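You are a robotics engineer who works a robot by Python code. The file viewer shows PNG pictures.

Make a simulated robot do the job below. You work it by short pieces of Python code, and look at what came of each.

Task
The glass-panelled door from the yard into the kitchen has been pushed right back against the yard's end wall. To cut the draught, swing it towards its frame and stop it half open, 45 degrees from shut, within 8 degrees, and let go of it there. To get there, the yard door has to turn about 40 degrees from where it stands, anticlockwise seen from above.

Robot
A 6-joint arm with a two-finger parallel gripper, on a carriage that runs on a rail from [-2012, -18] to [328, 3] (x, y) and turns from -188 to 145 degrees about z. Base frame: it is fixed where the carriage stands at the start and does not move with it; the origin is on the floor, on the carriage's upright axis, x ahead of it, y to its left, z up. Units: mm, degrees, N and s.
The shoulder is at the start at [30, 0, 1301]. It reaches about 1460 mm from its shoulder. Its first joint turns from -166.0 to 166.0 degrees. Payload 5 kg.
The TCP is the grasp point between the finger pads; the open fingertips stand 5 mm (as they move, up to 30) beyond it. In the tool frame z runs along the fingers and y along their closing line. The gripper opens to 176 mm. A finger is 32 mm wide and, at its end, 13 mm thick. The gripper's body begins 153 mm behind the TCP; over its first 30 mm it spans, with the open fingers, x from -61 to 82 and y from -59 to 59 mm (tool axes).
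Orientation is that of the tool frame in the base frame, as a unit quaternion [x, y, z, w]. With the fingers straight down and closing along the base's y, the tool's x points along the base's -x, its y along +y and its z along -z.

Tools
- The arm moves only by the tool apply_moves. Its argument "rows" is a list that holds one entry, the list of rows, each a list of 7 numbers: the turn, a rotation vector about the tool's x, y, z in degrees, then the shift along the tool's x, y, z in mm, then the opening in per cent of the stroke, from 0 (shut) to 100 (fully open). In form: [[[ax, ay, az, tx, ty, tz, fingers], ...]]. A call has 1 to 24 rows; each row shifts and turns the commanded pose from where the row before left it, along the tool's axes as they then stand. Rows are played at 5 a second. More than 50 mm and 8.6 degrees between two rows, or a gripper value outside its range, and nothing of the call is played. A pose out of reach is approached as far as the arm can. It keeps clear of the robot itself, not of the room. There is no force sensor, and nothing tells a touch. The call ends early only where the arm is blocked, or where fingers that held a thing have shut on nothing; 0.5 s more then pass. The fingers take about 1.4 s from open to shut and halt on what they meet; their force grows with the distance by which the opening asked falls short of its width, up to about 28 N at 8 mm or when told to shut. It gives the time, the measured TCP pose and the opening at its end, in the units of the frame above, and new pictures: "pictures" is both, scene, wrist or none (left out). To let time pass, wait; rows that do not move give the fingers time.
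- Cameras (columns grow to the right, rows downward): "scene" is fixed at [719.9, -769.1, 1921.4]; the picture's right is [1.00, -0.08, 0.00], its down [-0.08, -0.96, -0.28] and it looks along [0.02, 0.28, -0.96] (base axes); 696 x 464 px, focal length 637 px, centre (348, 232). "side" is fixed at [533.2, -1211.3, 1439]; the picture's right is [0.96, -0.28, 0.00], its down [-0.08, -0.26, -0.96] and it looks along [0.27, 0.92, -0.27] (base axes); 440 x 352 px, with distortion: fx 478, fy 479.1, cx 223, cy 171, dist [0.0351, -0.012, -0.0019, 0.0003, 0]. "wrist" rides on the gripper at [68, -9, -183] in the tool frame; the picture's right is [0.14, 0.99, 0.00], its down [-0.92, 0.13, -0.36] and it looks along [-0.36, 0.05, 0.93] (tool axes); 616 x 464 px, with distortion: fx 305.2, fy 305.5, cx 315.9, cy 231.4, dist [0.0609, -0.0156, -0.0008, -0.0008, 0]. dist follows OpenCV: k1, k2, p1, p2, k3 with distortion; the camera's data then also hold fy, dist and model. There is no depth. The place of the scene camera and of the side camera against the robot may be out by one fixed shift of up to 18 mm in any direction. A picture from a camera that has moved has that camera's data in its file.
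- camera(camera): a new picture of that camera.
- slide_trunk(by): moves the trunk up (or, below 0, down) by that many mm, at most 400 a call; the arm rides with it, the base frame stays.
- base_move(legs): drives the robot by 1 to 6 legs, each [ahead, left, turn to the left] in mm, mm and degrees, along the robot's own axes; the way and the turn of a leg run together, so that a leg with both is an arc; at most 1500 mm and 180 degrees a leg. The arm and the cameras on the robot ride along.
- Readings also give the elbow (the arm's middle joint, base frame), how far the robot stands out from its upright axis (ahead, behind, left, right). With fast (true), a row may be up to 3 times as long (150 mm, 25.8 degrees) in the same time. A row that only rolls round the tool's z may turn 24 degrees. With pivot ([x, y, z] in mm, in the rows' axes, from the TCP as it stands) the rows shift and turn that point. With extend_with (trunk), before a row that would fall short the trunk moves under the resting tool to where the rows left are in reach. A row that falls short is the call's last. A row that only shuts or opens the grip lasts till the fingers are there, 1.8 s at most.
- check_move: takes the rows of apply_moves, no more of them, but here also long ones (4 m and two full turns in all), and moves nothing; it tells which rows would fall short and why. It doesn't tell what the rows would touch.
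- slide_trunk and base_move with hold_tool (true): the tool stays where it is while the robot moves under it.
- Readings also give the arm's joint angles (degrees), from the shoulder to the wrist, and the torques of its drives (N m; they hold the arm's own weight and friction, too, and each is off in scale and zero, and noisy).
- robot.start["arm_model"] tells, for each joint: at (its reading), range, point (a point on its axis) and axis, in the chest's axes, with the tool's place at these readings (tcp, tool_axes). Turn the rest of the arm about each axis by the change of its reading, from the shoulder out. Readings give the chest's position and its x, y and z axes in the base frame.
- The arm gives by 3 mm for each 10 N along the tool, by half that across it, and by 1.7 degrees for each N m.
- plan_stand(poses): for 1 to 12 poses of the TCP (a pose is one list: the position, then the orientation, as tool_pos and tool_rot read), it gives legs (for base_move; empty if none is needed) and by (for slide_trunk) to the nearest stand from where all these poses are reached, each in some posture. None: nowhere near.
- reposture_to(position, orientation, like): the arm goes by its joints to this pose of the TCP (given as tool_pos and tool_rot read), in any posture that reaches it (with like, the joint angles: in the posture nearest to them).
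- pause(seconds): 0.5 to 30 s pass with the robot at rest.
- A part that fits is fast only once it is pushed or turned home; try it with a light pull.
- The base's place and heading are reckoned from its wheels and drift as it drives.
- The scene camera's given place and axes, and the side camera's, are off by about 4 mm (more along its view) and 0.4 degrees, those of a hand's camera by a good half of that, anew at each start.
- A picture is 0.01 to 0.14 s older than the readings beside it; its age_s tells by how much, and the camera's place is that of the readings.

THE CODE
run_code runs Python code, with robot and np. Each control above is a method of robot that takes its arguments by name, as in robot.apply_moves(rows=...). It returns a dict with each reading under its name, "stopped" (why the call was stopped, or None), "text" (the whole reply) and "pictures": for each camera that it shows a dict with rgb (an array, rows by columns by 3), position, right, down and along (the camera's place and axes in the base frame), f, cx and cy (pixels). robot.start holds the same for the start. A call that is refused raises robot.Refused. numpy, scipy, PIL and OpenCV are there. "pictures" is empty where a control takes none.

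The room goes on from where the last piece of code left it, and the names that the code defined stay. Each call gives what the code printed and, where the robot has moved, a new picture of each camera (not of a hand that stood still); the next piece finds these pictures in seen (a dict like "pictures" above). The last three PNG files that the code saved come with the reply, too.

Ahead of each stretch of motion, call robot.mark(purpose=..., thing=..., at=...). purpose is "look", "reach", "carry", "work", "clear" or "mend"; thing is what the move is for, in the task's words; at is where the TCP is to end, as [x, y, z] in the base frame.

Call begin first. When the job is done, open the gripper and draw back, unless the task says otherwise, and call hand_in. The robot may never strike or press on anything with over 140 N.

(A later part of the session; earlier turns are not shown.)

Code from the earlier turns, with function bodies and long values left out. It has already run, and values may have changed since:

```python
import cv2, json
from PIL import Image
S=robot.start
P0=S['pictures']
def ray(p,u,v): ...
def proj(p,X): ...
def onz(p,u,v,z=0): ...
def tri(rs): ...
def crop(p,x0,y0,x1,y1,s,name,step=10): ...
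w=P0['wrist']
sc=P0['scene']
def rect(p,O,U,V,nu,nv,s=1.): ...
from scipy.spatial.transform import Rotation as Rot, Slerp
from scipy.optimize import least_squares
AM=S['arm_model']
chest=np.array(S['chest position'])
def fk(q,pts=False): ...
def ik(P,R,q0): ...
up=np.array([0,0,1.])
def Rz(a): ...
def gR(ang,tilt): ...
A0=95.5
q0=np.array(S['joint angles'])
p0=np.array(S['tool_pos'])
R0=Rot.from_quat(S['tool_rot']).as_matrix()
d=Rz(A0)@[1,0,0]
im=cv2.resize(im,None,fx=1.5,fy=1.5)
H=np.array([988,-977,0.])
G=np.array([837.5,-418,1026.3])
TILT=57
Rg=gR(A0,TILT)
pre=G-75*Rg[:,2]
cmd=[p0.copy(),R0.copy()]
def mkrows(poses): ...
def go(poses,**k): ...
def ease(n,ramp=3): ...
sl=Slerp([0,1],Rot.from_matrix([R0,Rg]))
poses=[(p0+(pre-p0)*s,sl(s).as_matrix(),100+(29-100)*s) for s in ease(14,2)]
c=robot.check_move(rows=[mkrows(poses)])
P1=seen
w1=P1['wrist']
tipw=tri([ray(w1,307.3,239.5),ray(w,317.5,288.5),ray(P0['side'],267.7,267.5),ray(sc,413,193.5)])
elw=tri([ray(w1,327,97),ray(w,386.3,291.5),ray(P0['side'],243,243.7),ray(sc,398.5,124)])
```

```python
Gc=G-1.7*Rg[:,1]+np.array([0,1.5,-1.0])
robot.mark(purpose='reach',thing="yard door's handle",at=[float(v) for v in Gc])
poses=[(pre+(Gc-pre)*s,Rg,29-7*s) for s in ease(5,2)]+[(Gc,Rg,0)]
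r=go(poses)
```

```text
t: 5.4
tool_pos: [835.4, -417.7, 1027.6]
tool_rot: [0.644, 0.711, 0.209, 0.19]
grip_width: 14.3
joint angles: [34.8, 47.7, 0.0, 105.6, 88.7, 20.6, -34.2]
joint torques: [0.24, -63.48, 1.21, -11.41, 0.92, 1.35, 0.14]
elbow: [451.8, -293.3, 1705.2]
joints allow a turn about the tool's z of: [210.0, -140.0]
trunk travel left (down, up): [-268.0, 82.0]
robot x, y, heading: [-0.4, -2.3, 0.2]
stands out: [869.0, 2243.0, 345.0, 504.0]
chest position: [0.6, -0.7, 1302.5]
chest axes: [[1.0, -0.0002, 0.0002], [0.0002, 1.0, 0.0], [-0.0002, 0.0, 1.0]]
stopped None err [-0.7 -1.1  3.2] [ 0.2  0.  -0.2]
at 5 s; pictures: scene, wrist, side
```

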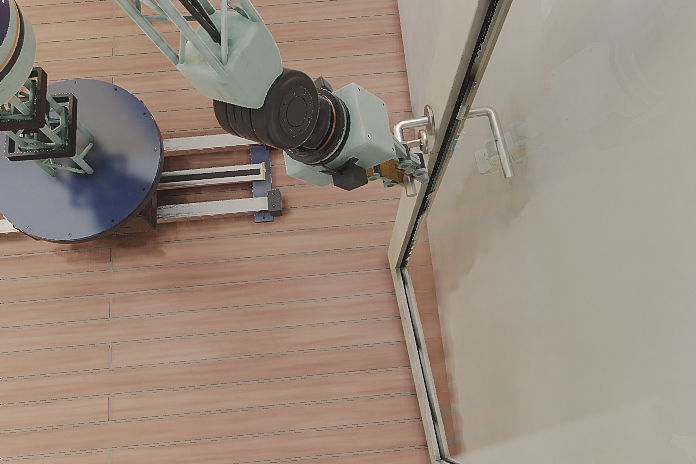

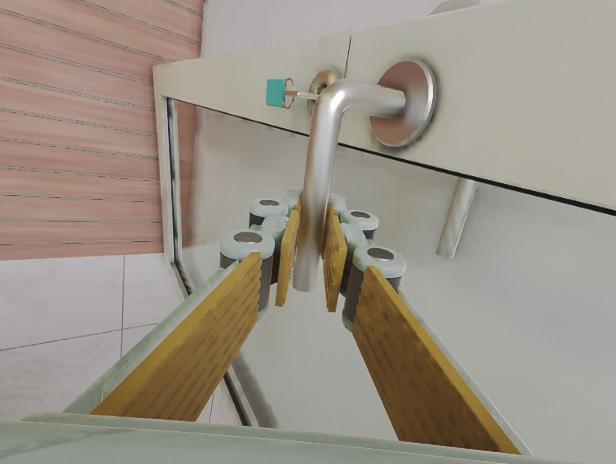

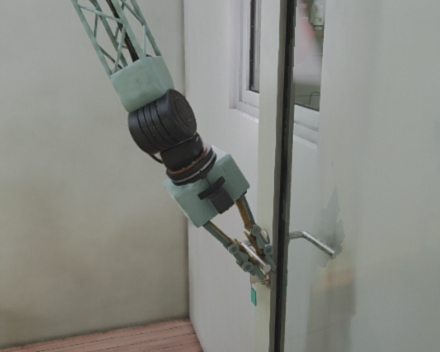

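```python
P2=seen; r2=r
def arc(a): return H+Rz(a)@(Gc-H),Rz(a)@Rg
robot.mark(purpose='work',thing='yard door',at=[float(v) for v in arc(39.7)[0]])
r=go([(*arc(22*s),0) for s in ease(13,3)])
```

```text
t: 8.4
tool_pos: [639.5, -516.9, 1026.1]
tool_rot: [0.493, 0.823, 0.243, 0.145]
grip_width: 14.8
joint angles: [53.2, 47.2, 0.0, 107.1, 61.4, 37.7, -45.2]
joint torques: [0.54, -61.49, 1.27, -2.8, -0.43, 2.46, 0.44]
elbow: [333.4, -404.5, 1709.1]
joints allow a turn about the tool's z of: [220.0, -120.0]
trunk travel left (down, up): [-268.0, 82.0]
robot x, y, heading: [-0.4, -2.3, 0.2]
stands out: [675.0, 2243.0, 344.0, 670.0]
chest position: [1.2, -1.2, 1302.5]
chest axes: [[1.0, 0.0003, -0.0002], [-0.0003, 1.0, 0.0005], [0.0002, -0.0005, 1.0]]
stopped None err [ 2.3 -2.5  1.7] [ 0.1  0.4 -0.5]
at 8 s; pictures: scene, wrist, side
```

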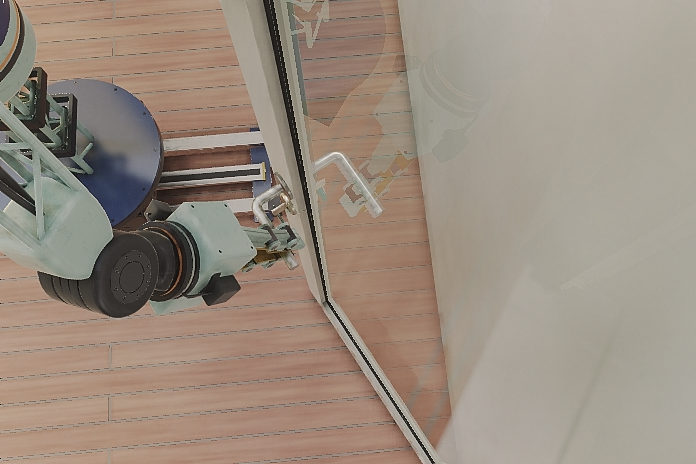

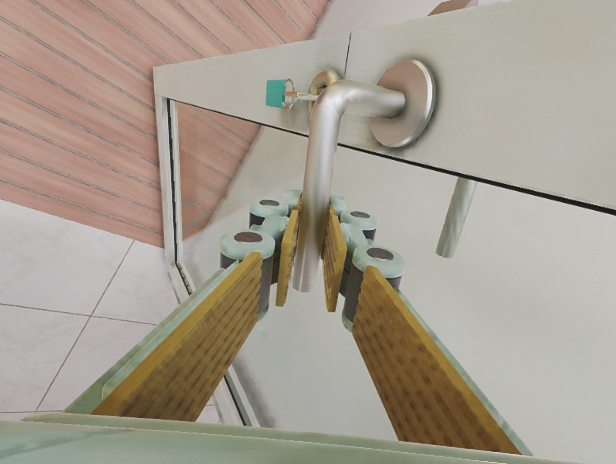

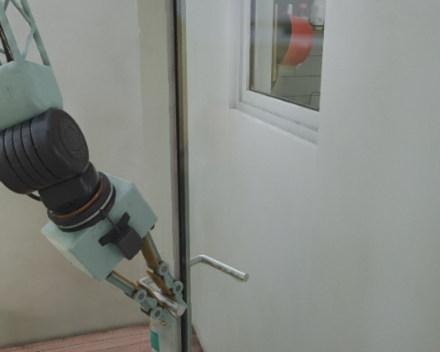

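```python
P3=seen; r3=r
H2=H+np.array([-3,0,0.])  # small correction from the residual radial offset
pA,RA=cmd[0].copy(),cmd[1].copy()
def arc2(a): return H2+Rz(a)@(pA-H2),Rz(a)@RA
robot.mark(purpose='work',thing='yard door',at=[float(v) for v in arc2(18)[0]])
r=go([(*arc2(18*s),0) for s in ease(12,3)])
```

```text
t: 11.3
tool_pos: [519.0, -648.5, 1026.5]
tool_rot: [0.357, 0.891, 0.261, 0.105]
grip_width: 14.8
joint angles: [65.0, 52.6, 0.0, 91.1, 37.6, 55.6, -48.4]
joint torques: [10.44, -62.59, 1.39, 2.17, -5.32, 5.3, 0.63]
elbow: [257.5, -493.4, 1660.4]
joints allow a turn about the tool's z of: [220.0, -120.0]
trunk travel left (down, up): [-268.0, 82.0]
robot x, y, heading: [-0.3, -2.3, 0.2]
stands out: [559.0, 2243.0, 345.0, 840.0]
chest position: [1.1, -0.5, 1300.3]
chest axes: [[1.0, 0.0002, -0.0008], [-0.0002, 1.0, 0.0004], [0.0008, -0.0004, 1.0]]
stopped None err [ 7.7 -4.   2.1] [ 0.3  0.4 -0.7]
at 11 s; pictures: scene, wrist, side
```

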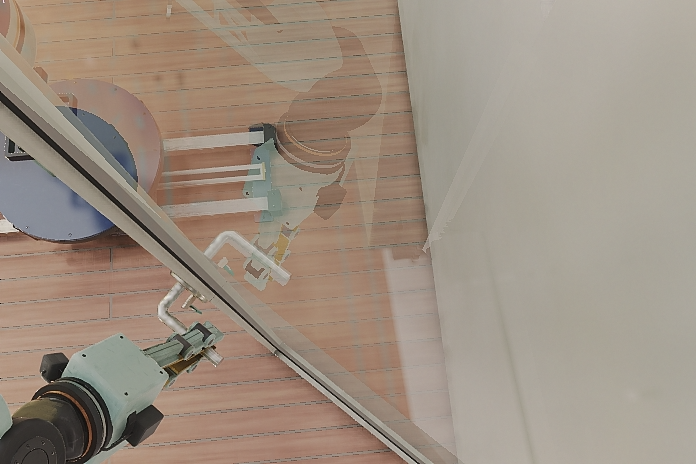

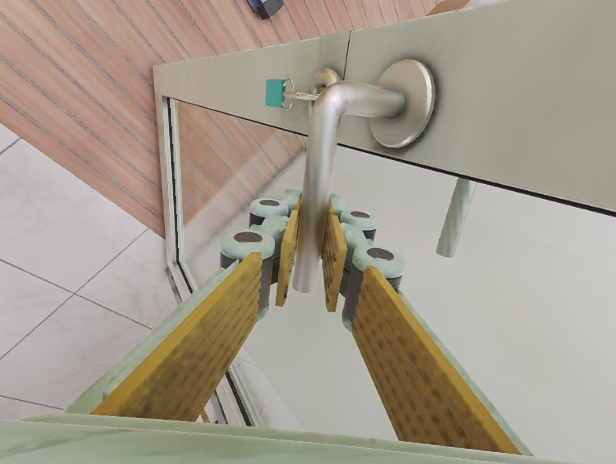

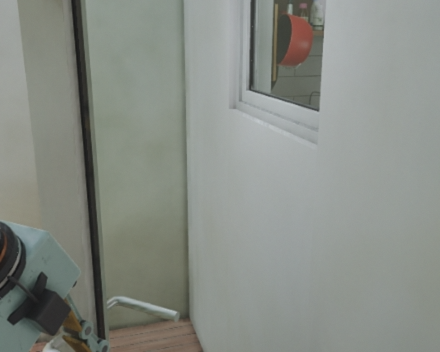

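```python
P4=seen; r4=r; w4=P4['wrist']
def ang(a,b): return np.degrees(np.arctan2(*(a-b)[[1,0]]))%360
a=onz(w4,153,66.5,10);b=onz(w4,165,239,10);print(a,b,ang(a,b))
c=onz(w4,0,123.5);d_=onz(w4,165,239.5);print(c,d_,ang(c,d_))
crop(w4,0,40,220,280,4,'a.png',20)
s4=P4['scene']
e=onz(s4,226,234.5,1027);t=onz(s4,286,280,1027);print(e,t,ang(e,t))
crop(s4,140,210,310,380,6,'b.png')
# plan the retreat
pE,RE=cmd[0].copy(),cmd[1].copy()
nE=Rz(45.5)@[1,0,0]; dE=Rz(135.5)@[1,0,0]
def bez(P,s):
    P=[np.array(p,float) for p in P]
    while len(P)>1: P=[a+(b-a)*s for a,b in zip(P,P[1:])]
    return P[0]
pS=pE-5*dE
pF=pS-160*nE+170*up+60*dE
ctrl=[pS,pS-100*RE[:,2],pS-160*RE[:,2]+30*dE-20*nE,pF]
q=np.array(r['joint angles'])
ret=[]
for s in ease(10,3):
    P=bez(ctrl,s);R=gR(135.5,TILT+(85-TILT)*s**1.3); ret.append((P,R,22+78*max(0,(s-.3)/.7)))
    q=ik(P,R,q);_,_,o=fk(q,True);print(round(s,2),P,round(ret[-1][2]),'wrist',o[5],'corner dist',round(np.linalg.norm(o[5][:2]-[265,-889])),'lever in tool',R.T@(pS-P),q)
```

```text
[ 465.9 -540.1   10. ] [ 882.7 -927.8   10. ] 137.0801564870206
[ 367.6 -939.2    0. ] [ 888.4 -931.4    0. ] 180.85556717233183
[ 563.1 -502.5 1027. ] [ 646.6 -577.1 1027. ] 138.23335013685335
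0.04 [ 510.7 -652.  1033.2] 22 wrist [ 384.8 -780.1 1313.7] corner dist 162 lever in tool [-0.1  0.1 10.6] [ 65.6  52.2   0.   91.4  37.5  55.8 -47.9]
0.11 [ 501.9 -659.7 1050.2] 22 wrist [ 380.1 -783.7 1334.2] corner dist 156 lever in tool [-1.   1.4 31.1] [ 66.   50.9  -0.   91.1  35.7  56.3 -46.5]
0.21 [ 487.7 -670.1 1073.9] 22 wrist [ 373.8 -786.  1364.5] corner dist 150 lever in tool [-3.8  6.2 60.2] [ 66.4  48.9   0.   90.9  32.8  56.6 -44.3]
0.36 [ 467.2 -682.1 1102.3] 28 wrist [ 366.1 -784.9 1402.4] corner dist 145 lever in tool [-10.1  18.3  95.2] [ 66.9  46.4  -0.   91.   28.7  56.5 -41.3]
0.5 [ 445.  -692.3 1127.4] 44 wrist [ 358.9 -779.8 1436.9] corner dist 144 lever in tool [-18.7  37.  125.5] [ 67.2  43.9  -0.   91.4  24.3  55.9 -38.4]
0.64 [ 421.6 -701.2 1149.6] 60 wrist [ 352.4 -771.5 1467.6] corner dist 146 lever in tool [-29.2  61.6 150.2] [ 67.4  41.4  -0.   92.2  19.5  54.8 -35.4]
0.79 [ 397.3 -709.1 1169.2] 76 wrist [ 346.6 -760.6 1494.2] corner dist 152 lever in tool [-41.   91.6 168.7] [ 67.4  39.1   0.   93.2  14.4  53.5 -32.1]
0.89 [ 378.7 -714.6 1182.3] 88 wrist [ 342.8 -751.1 1511.4] corner dist 158 lever in tool [-50.4 117.1 178.1] [ 67.4  37.5  -0.   94.1  10.3  52.3 -29.5]
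0.96 [ 366.2 -718.2 1190.5] 96 wrist [ 340.6 -744.3 1521.5] corner dist 163 lever in tool [-56.8 135.2 182. ] [ 67.4  36.5   0.   94.8   7.4  51.4 -27.7]
1.0 [ 359.9 -720.  1194.4] 100 wrist [ 339.5 -740.7 1526.1] corner dist 166 lever in tool [-60.  144.6 183.3] [ 67.4  36.   -0.   95.2   5.9  50.9 -26.7]
at 11 s; pictures: a.png, b.png
```

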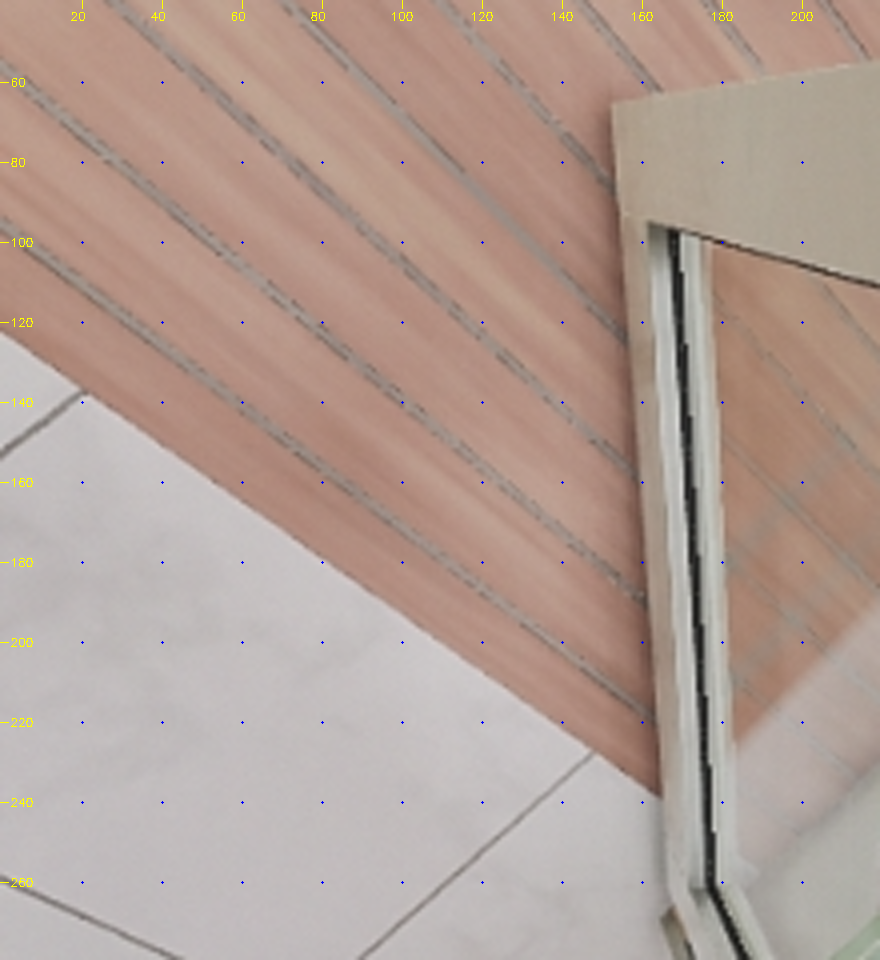

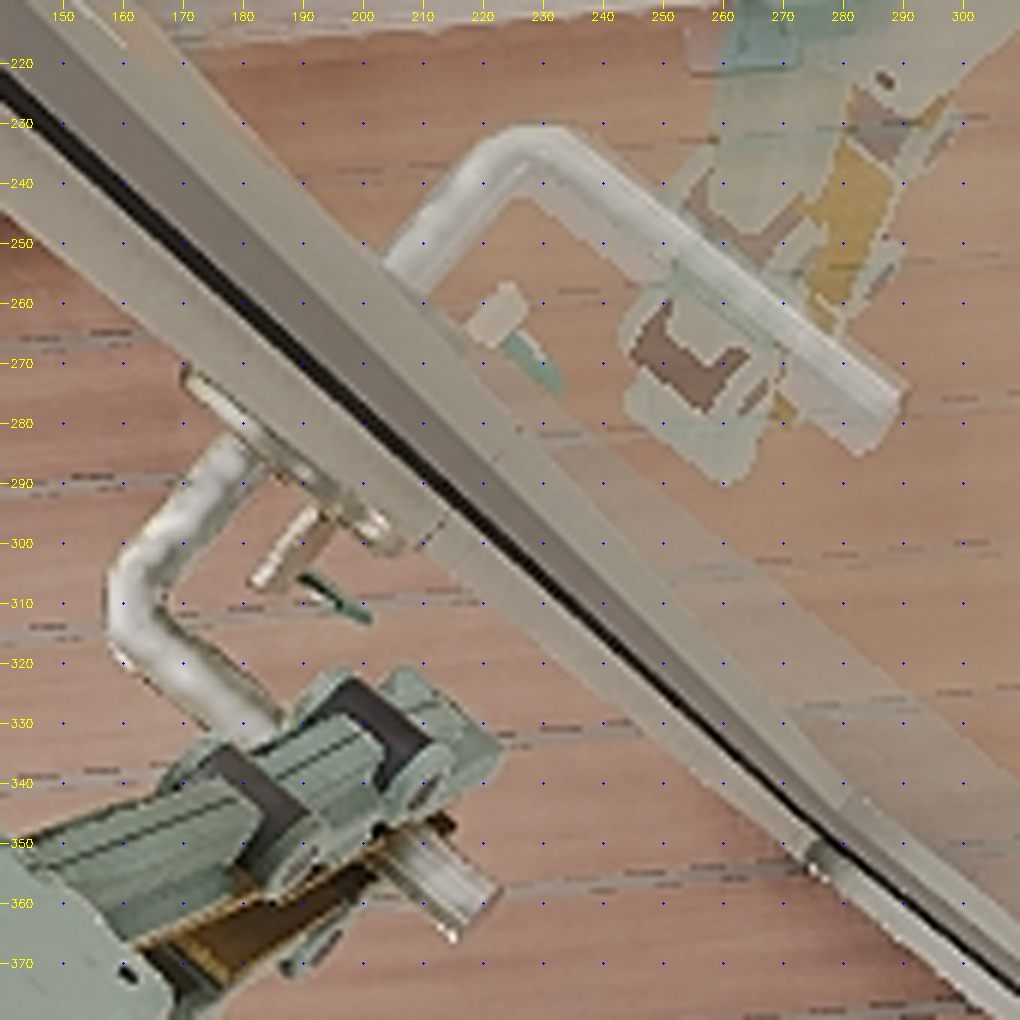

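```python
pS=pE-7*dE+1.5*nE
pF=pS-160*nE+170*up+80*dE
ctrl=[pS,pS-95*RE[:,2]+8*dE,pS-160*RE[:,2]+50*dE-20*nE,pF]
ret=[(pS,RE,9),(pS,RE,25)]
for s in ease(10,3):
    ret.append((bez(ctrl,s),gR(135.5,TILT+(85-TILT)*s**1.3),25+50*max(0,(s-.36)/.64)))
print(robot.check_move(rows=[mkrows(ret)])['text'])
robot.mark(purpose='clear',thing='yard door',at=[float(v) for v in pF])
r=go(ret)
```

```text
every row is in reach
t: 14.4
tool_pos: [348.1, -707.0, 1195.4]
tool_rot: [0.38, 0.924, 0.042, 0.02]
grip_width: 131.8
joint angles: [67.9, 34.6, 0.0, 97.7, 6.5, 49.8, -27.6]
joint torques: [1.18, -60.22, 1.51, -18.09, 0.56, 0.28, 0.16]
elbow: [179.0, -376.3, 1808.5]
joints allow a turn about the tool's z of: [200.0, -140.0]
trunk travel left (down, up): [-268.0, 82.0]
robot x, y, heading: [-0.4, -2.3, 0.2]
stands out: [559.0, 2243.0, 345.0, 794.0]
chest position: [-0.2, 0.2, 1300.8]
chest axes: [[1.0, 0.0, 0.0], [0.0, 1.0, 0.0003], [0.0, -0.0003, 1.0]]
stopped None err [-0.  -0.7  1. ] [-0.3 -0.3  0.2]
at 14 s; pictures: scene, wrist, side
```

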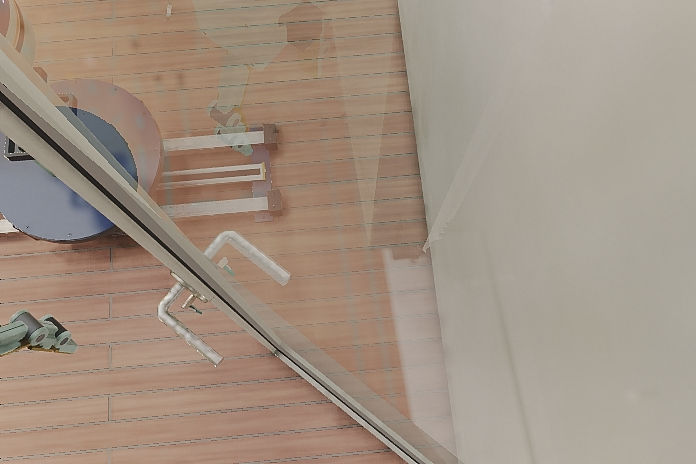

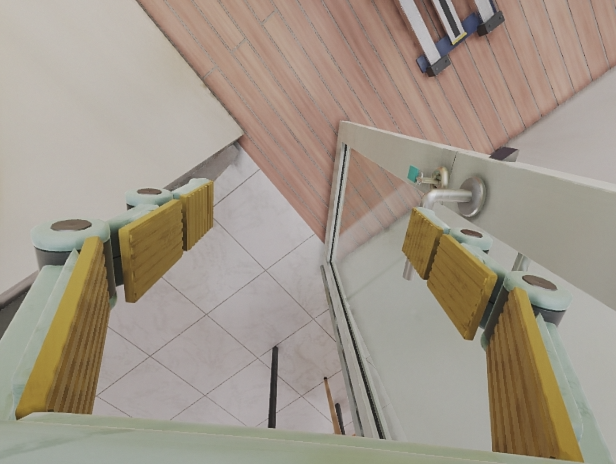

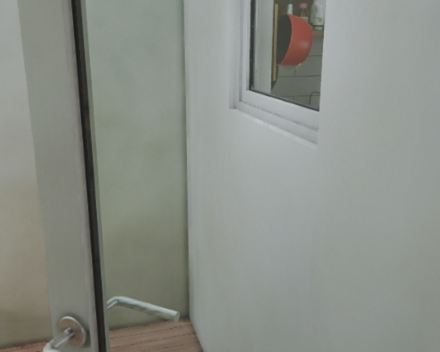

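```python
P5=seen
robot.pause(seconds=2)
w6=robot.camera(camera='wrist')['pictures']['wrist']; s6=robot.camera(camera='scene')['pictures']['scene']
a=onz(w6,340,121.5,10);b=onz(w6,324.3,243,10);c=onz(w6,240,145);d_=onz(w6,324,243)
print(a,b,c,d_,ang(a,b),ang(c,d_),'open',ang(c,d_)-ang(a,b))
g=lambda p:cv2.cvtColor(p['rgb'][265:320,150:215],cv2.COLOR_RGB2GRAY).astype(np.float32)
print('shift since held',cv2.phaseCorrelate(g(P4['scene']),g(s6)),'since release',cv2.phaseCorrelate(g(P5['scene']),g(s6)))
crop(w6,210,100,400,290,5,'a.png')
```

```text
[ 461.7 -536.5   10. ] [ 875.6 -920.2   10. ] [ 282.3 -934.     0. ] [ 879.  -923.1    0. ] 137.16876095605423 181.0468180768615 open 43.878057120807284
shift since held ((0.014241406604497797, -0.07634561383525451), 1.0099558543275904) since release ((-0.03305001895024162, -0.007396741913371585), 0.9970607628424962)
at 16 s; pictures: scene, wrist, side, a.png
```

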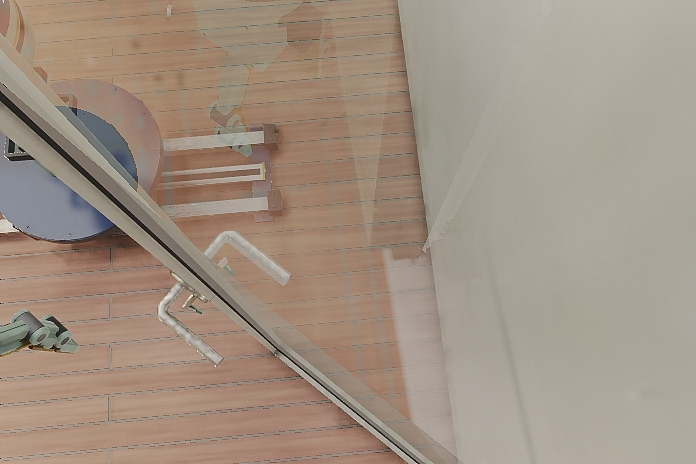

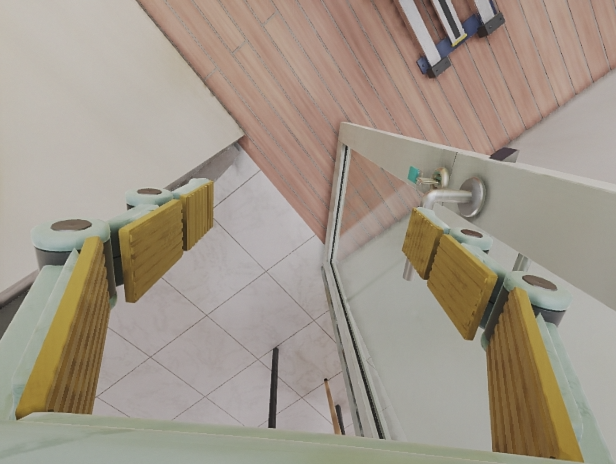

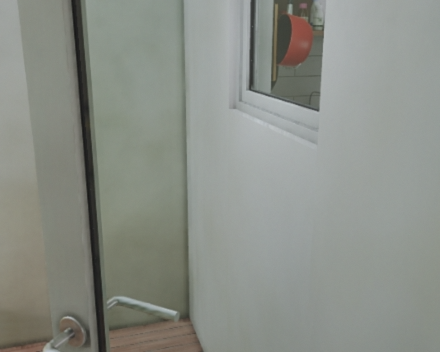

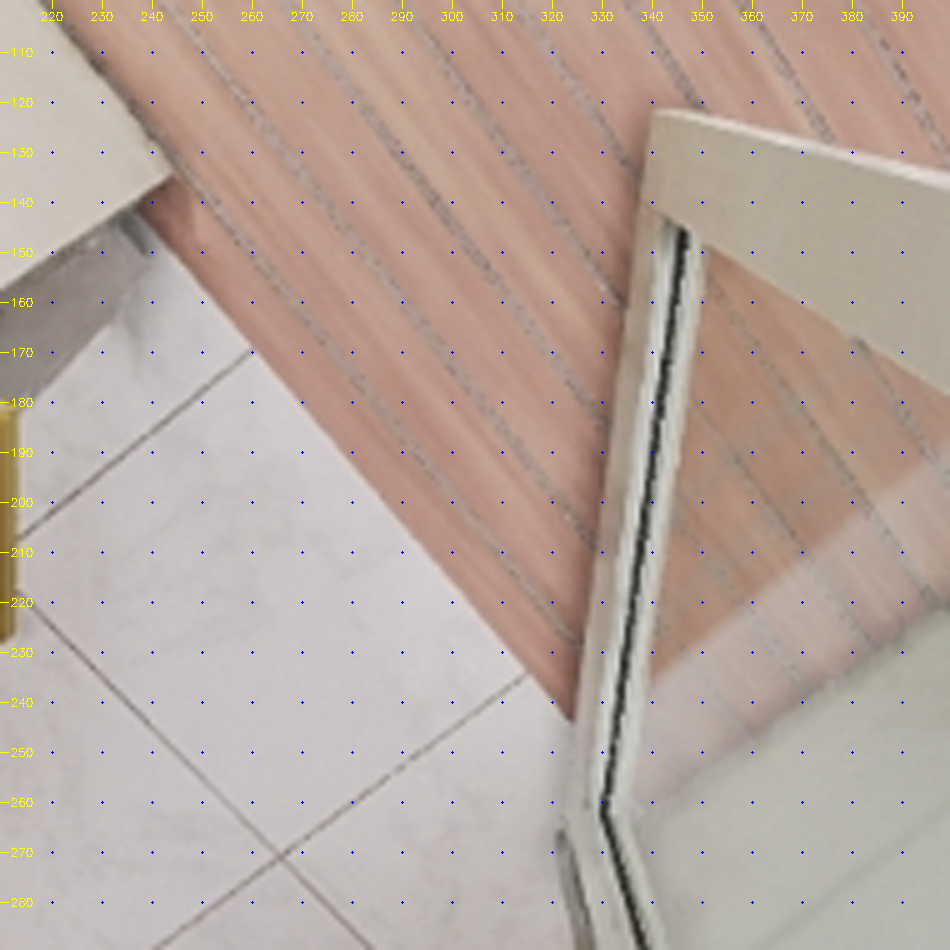

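Request:
hand_in()

```text
Handed in.
```

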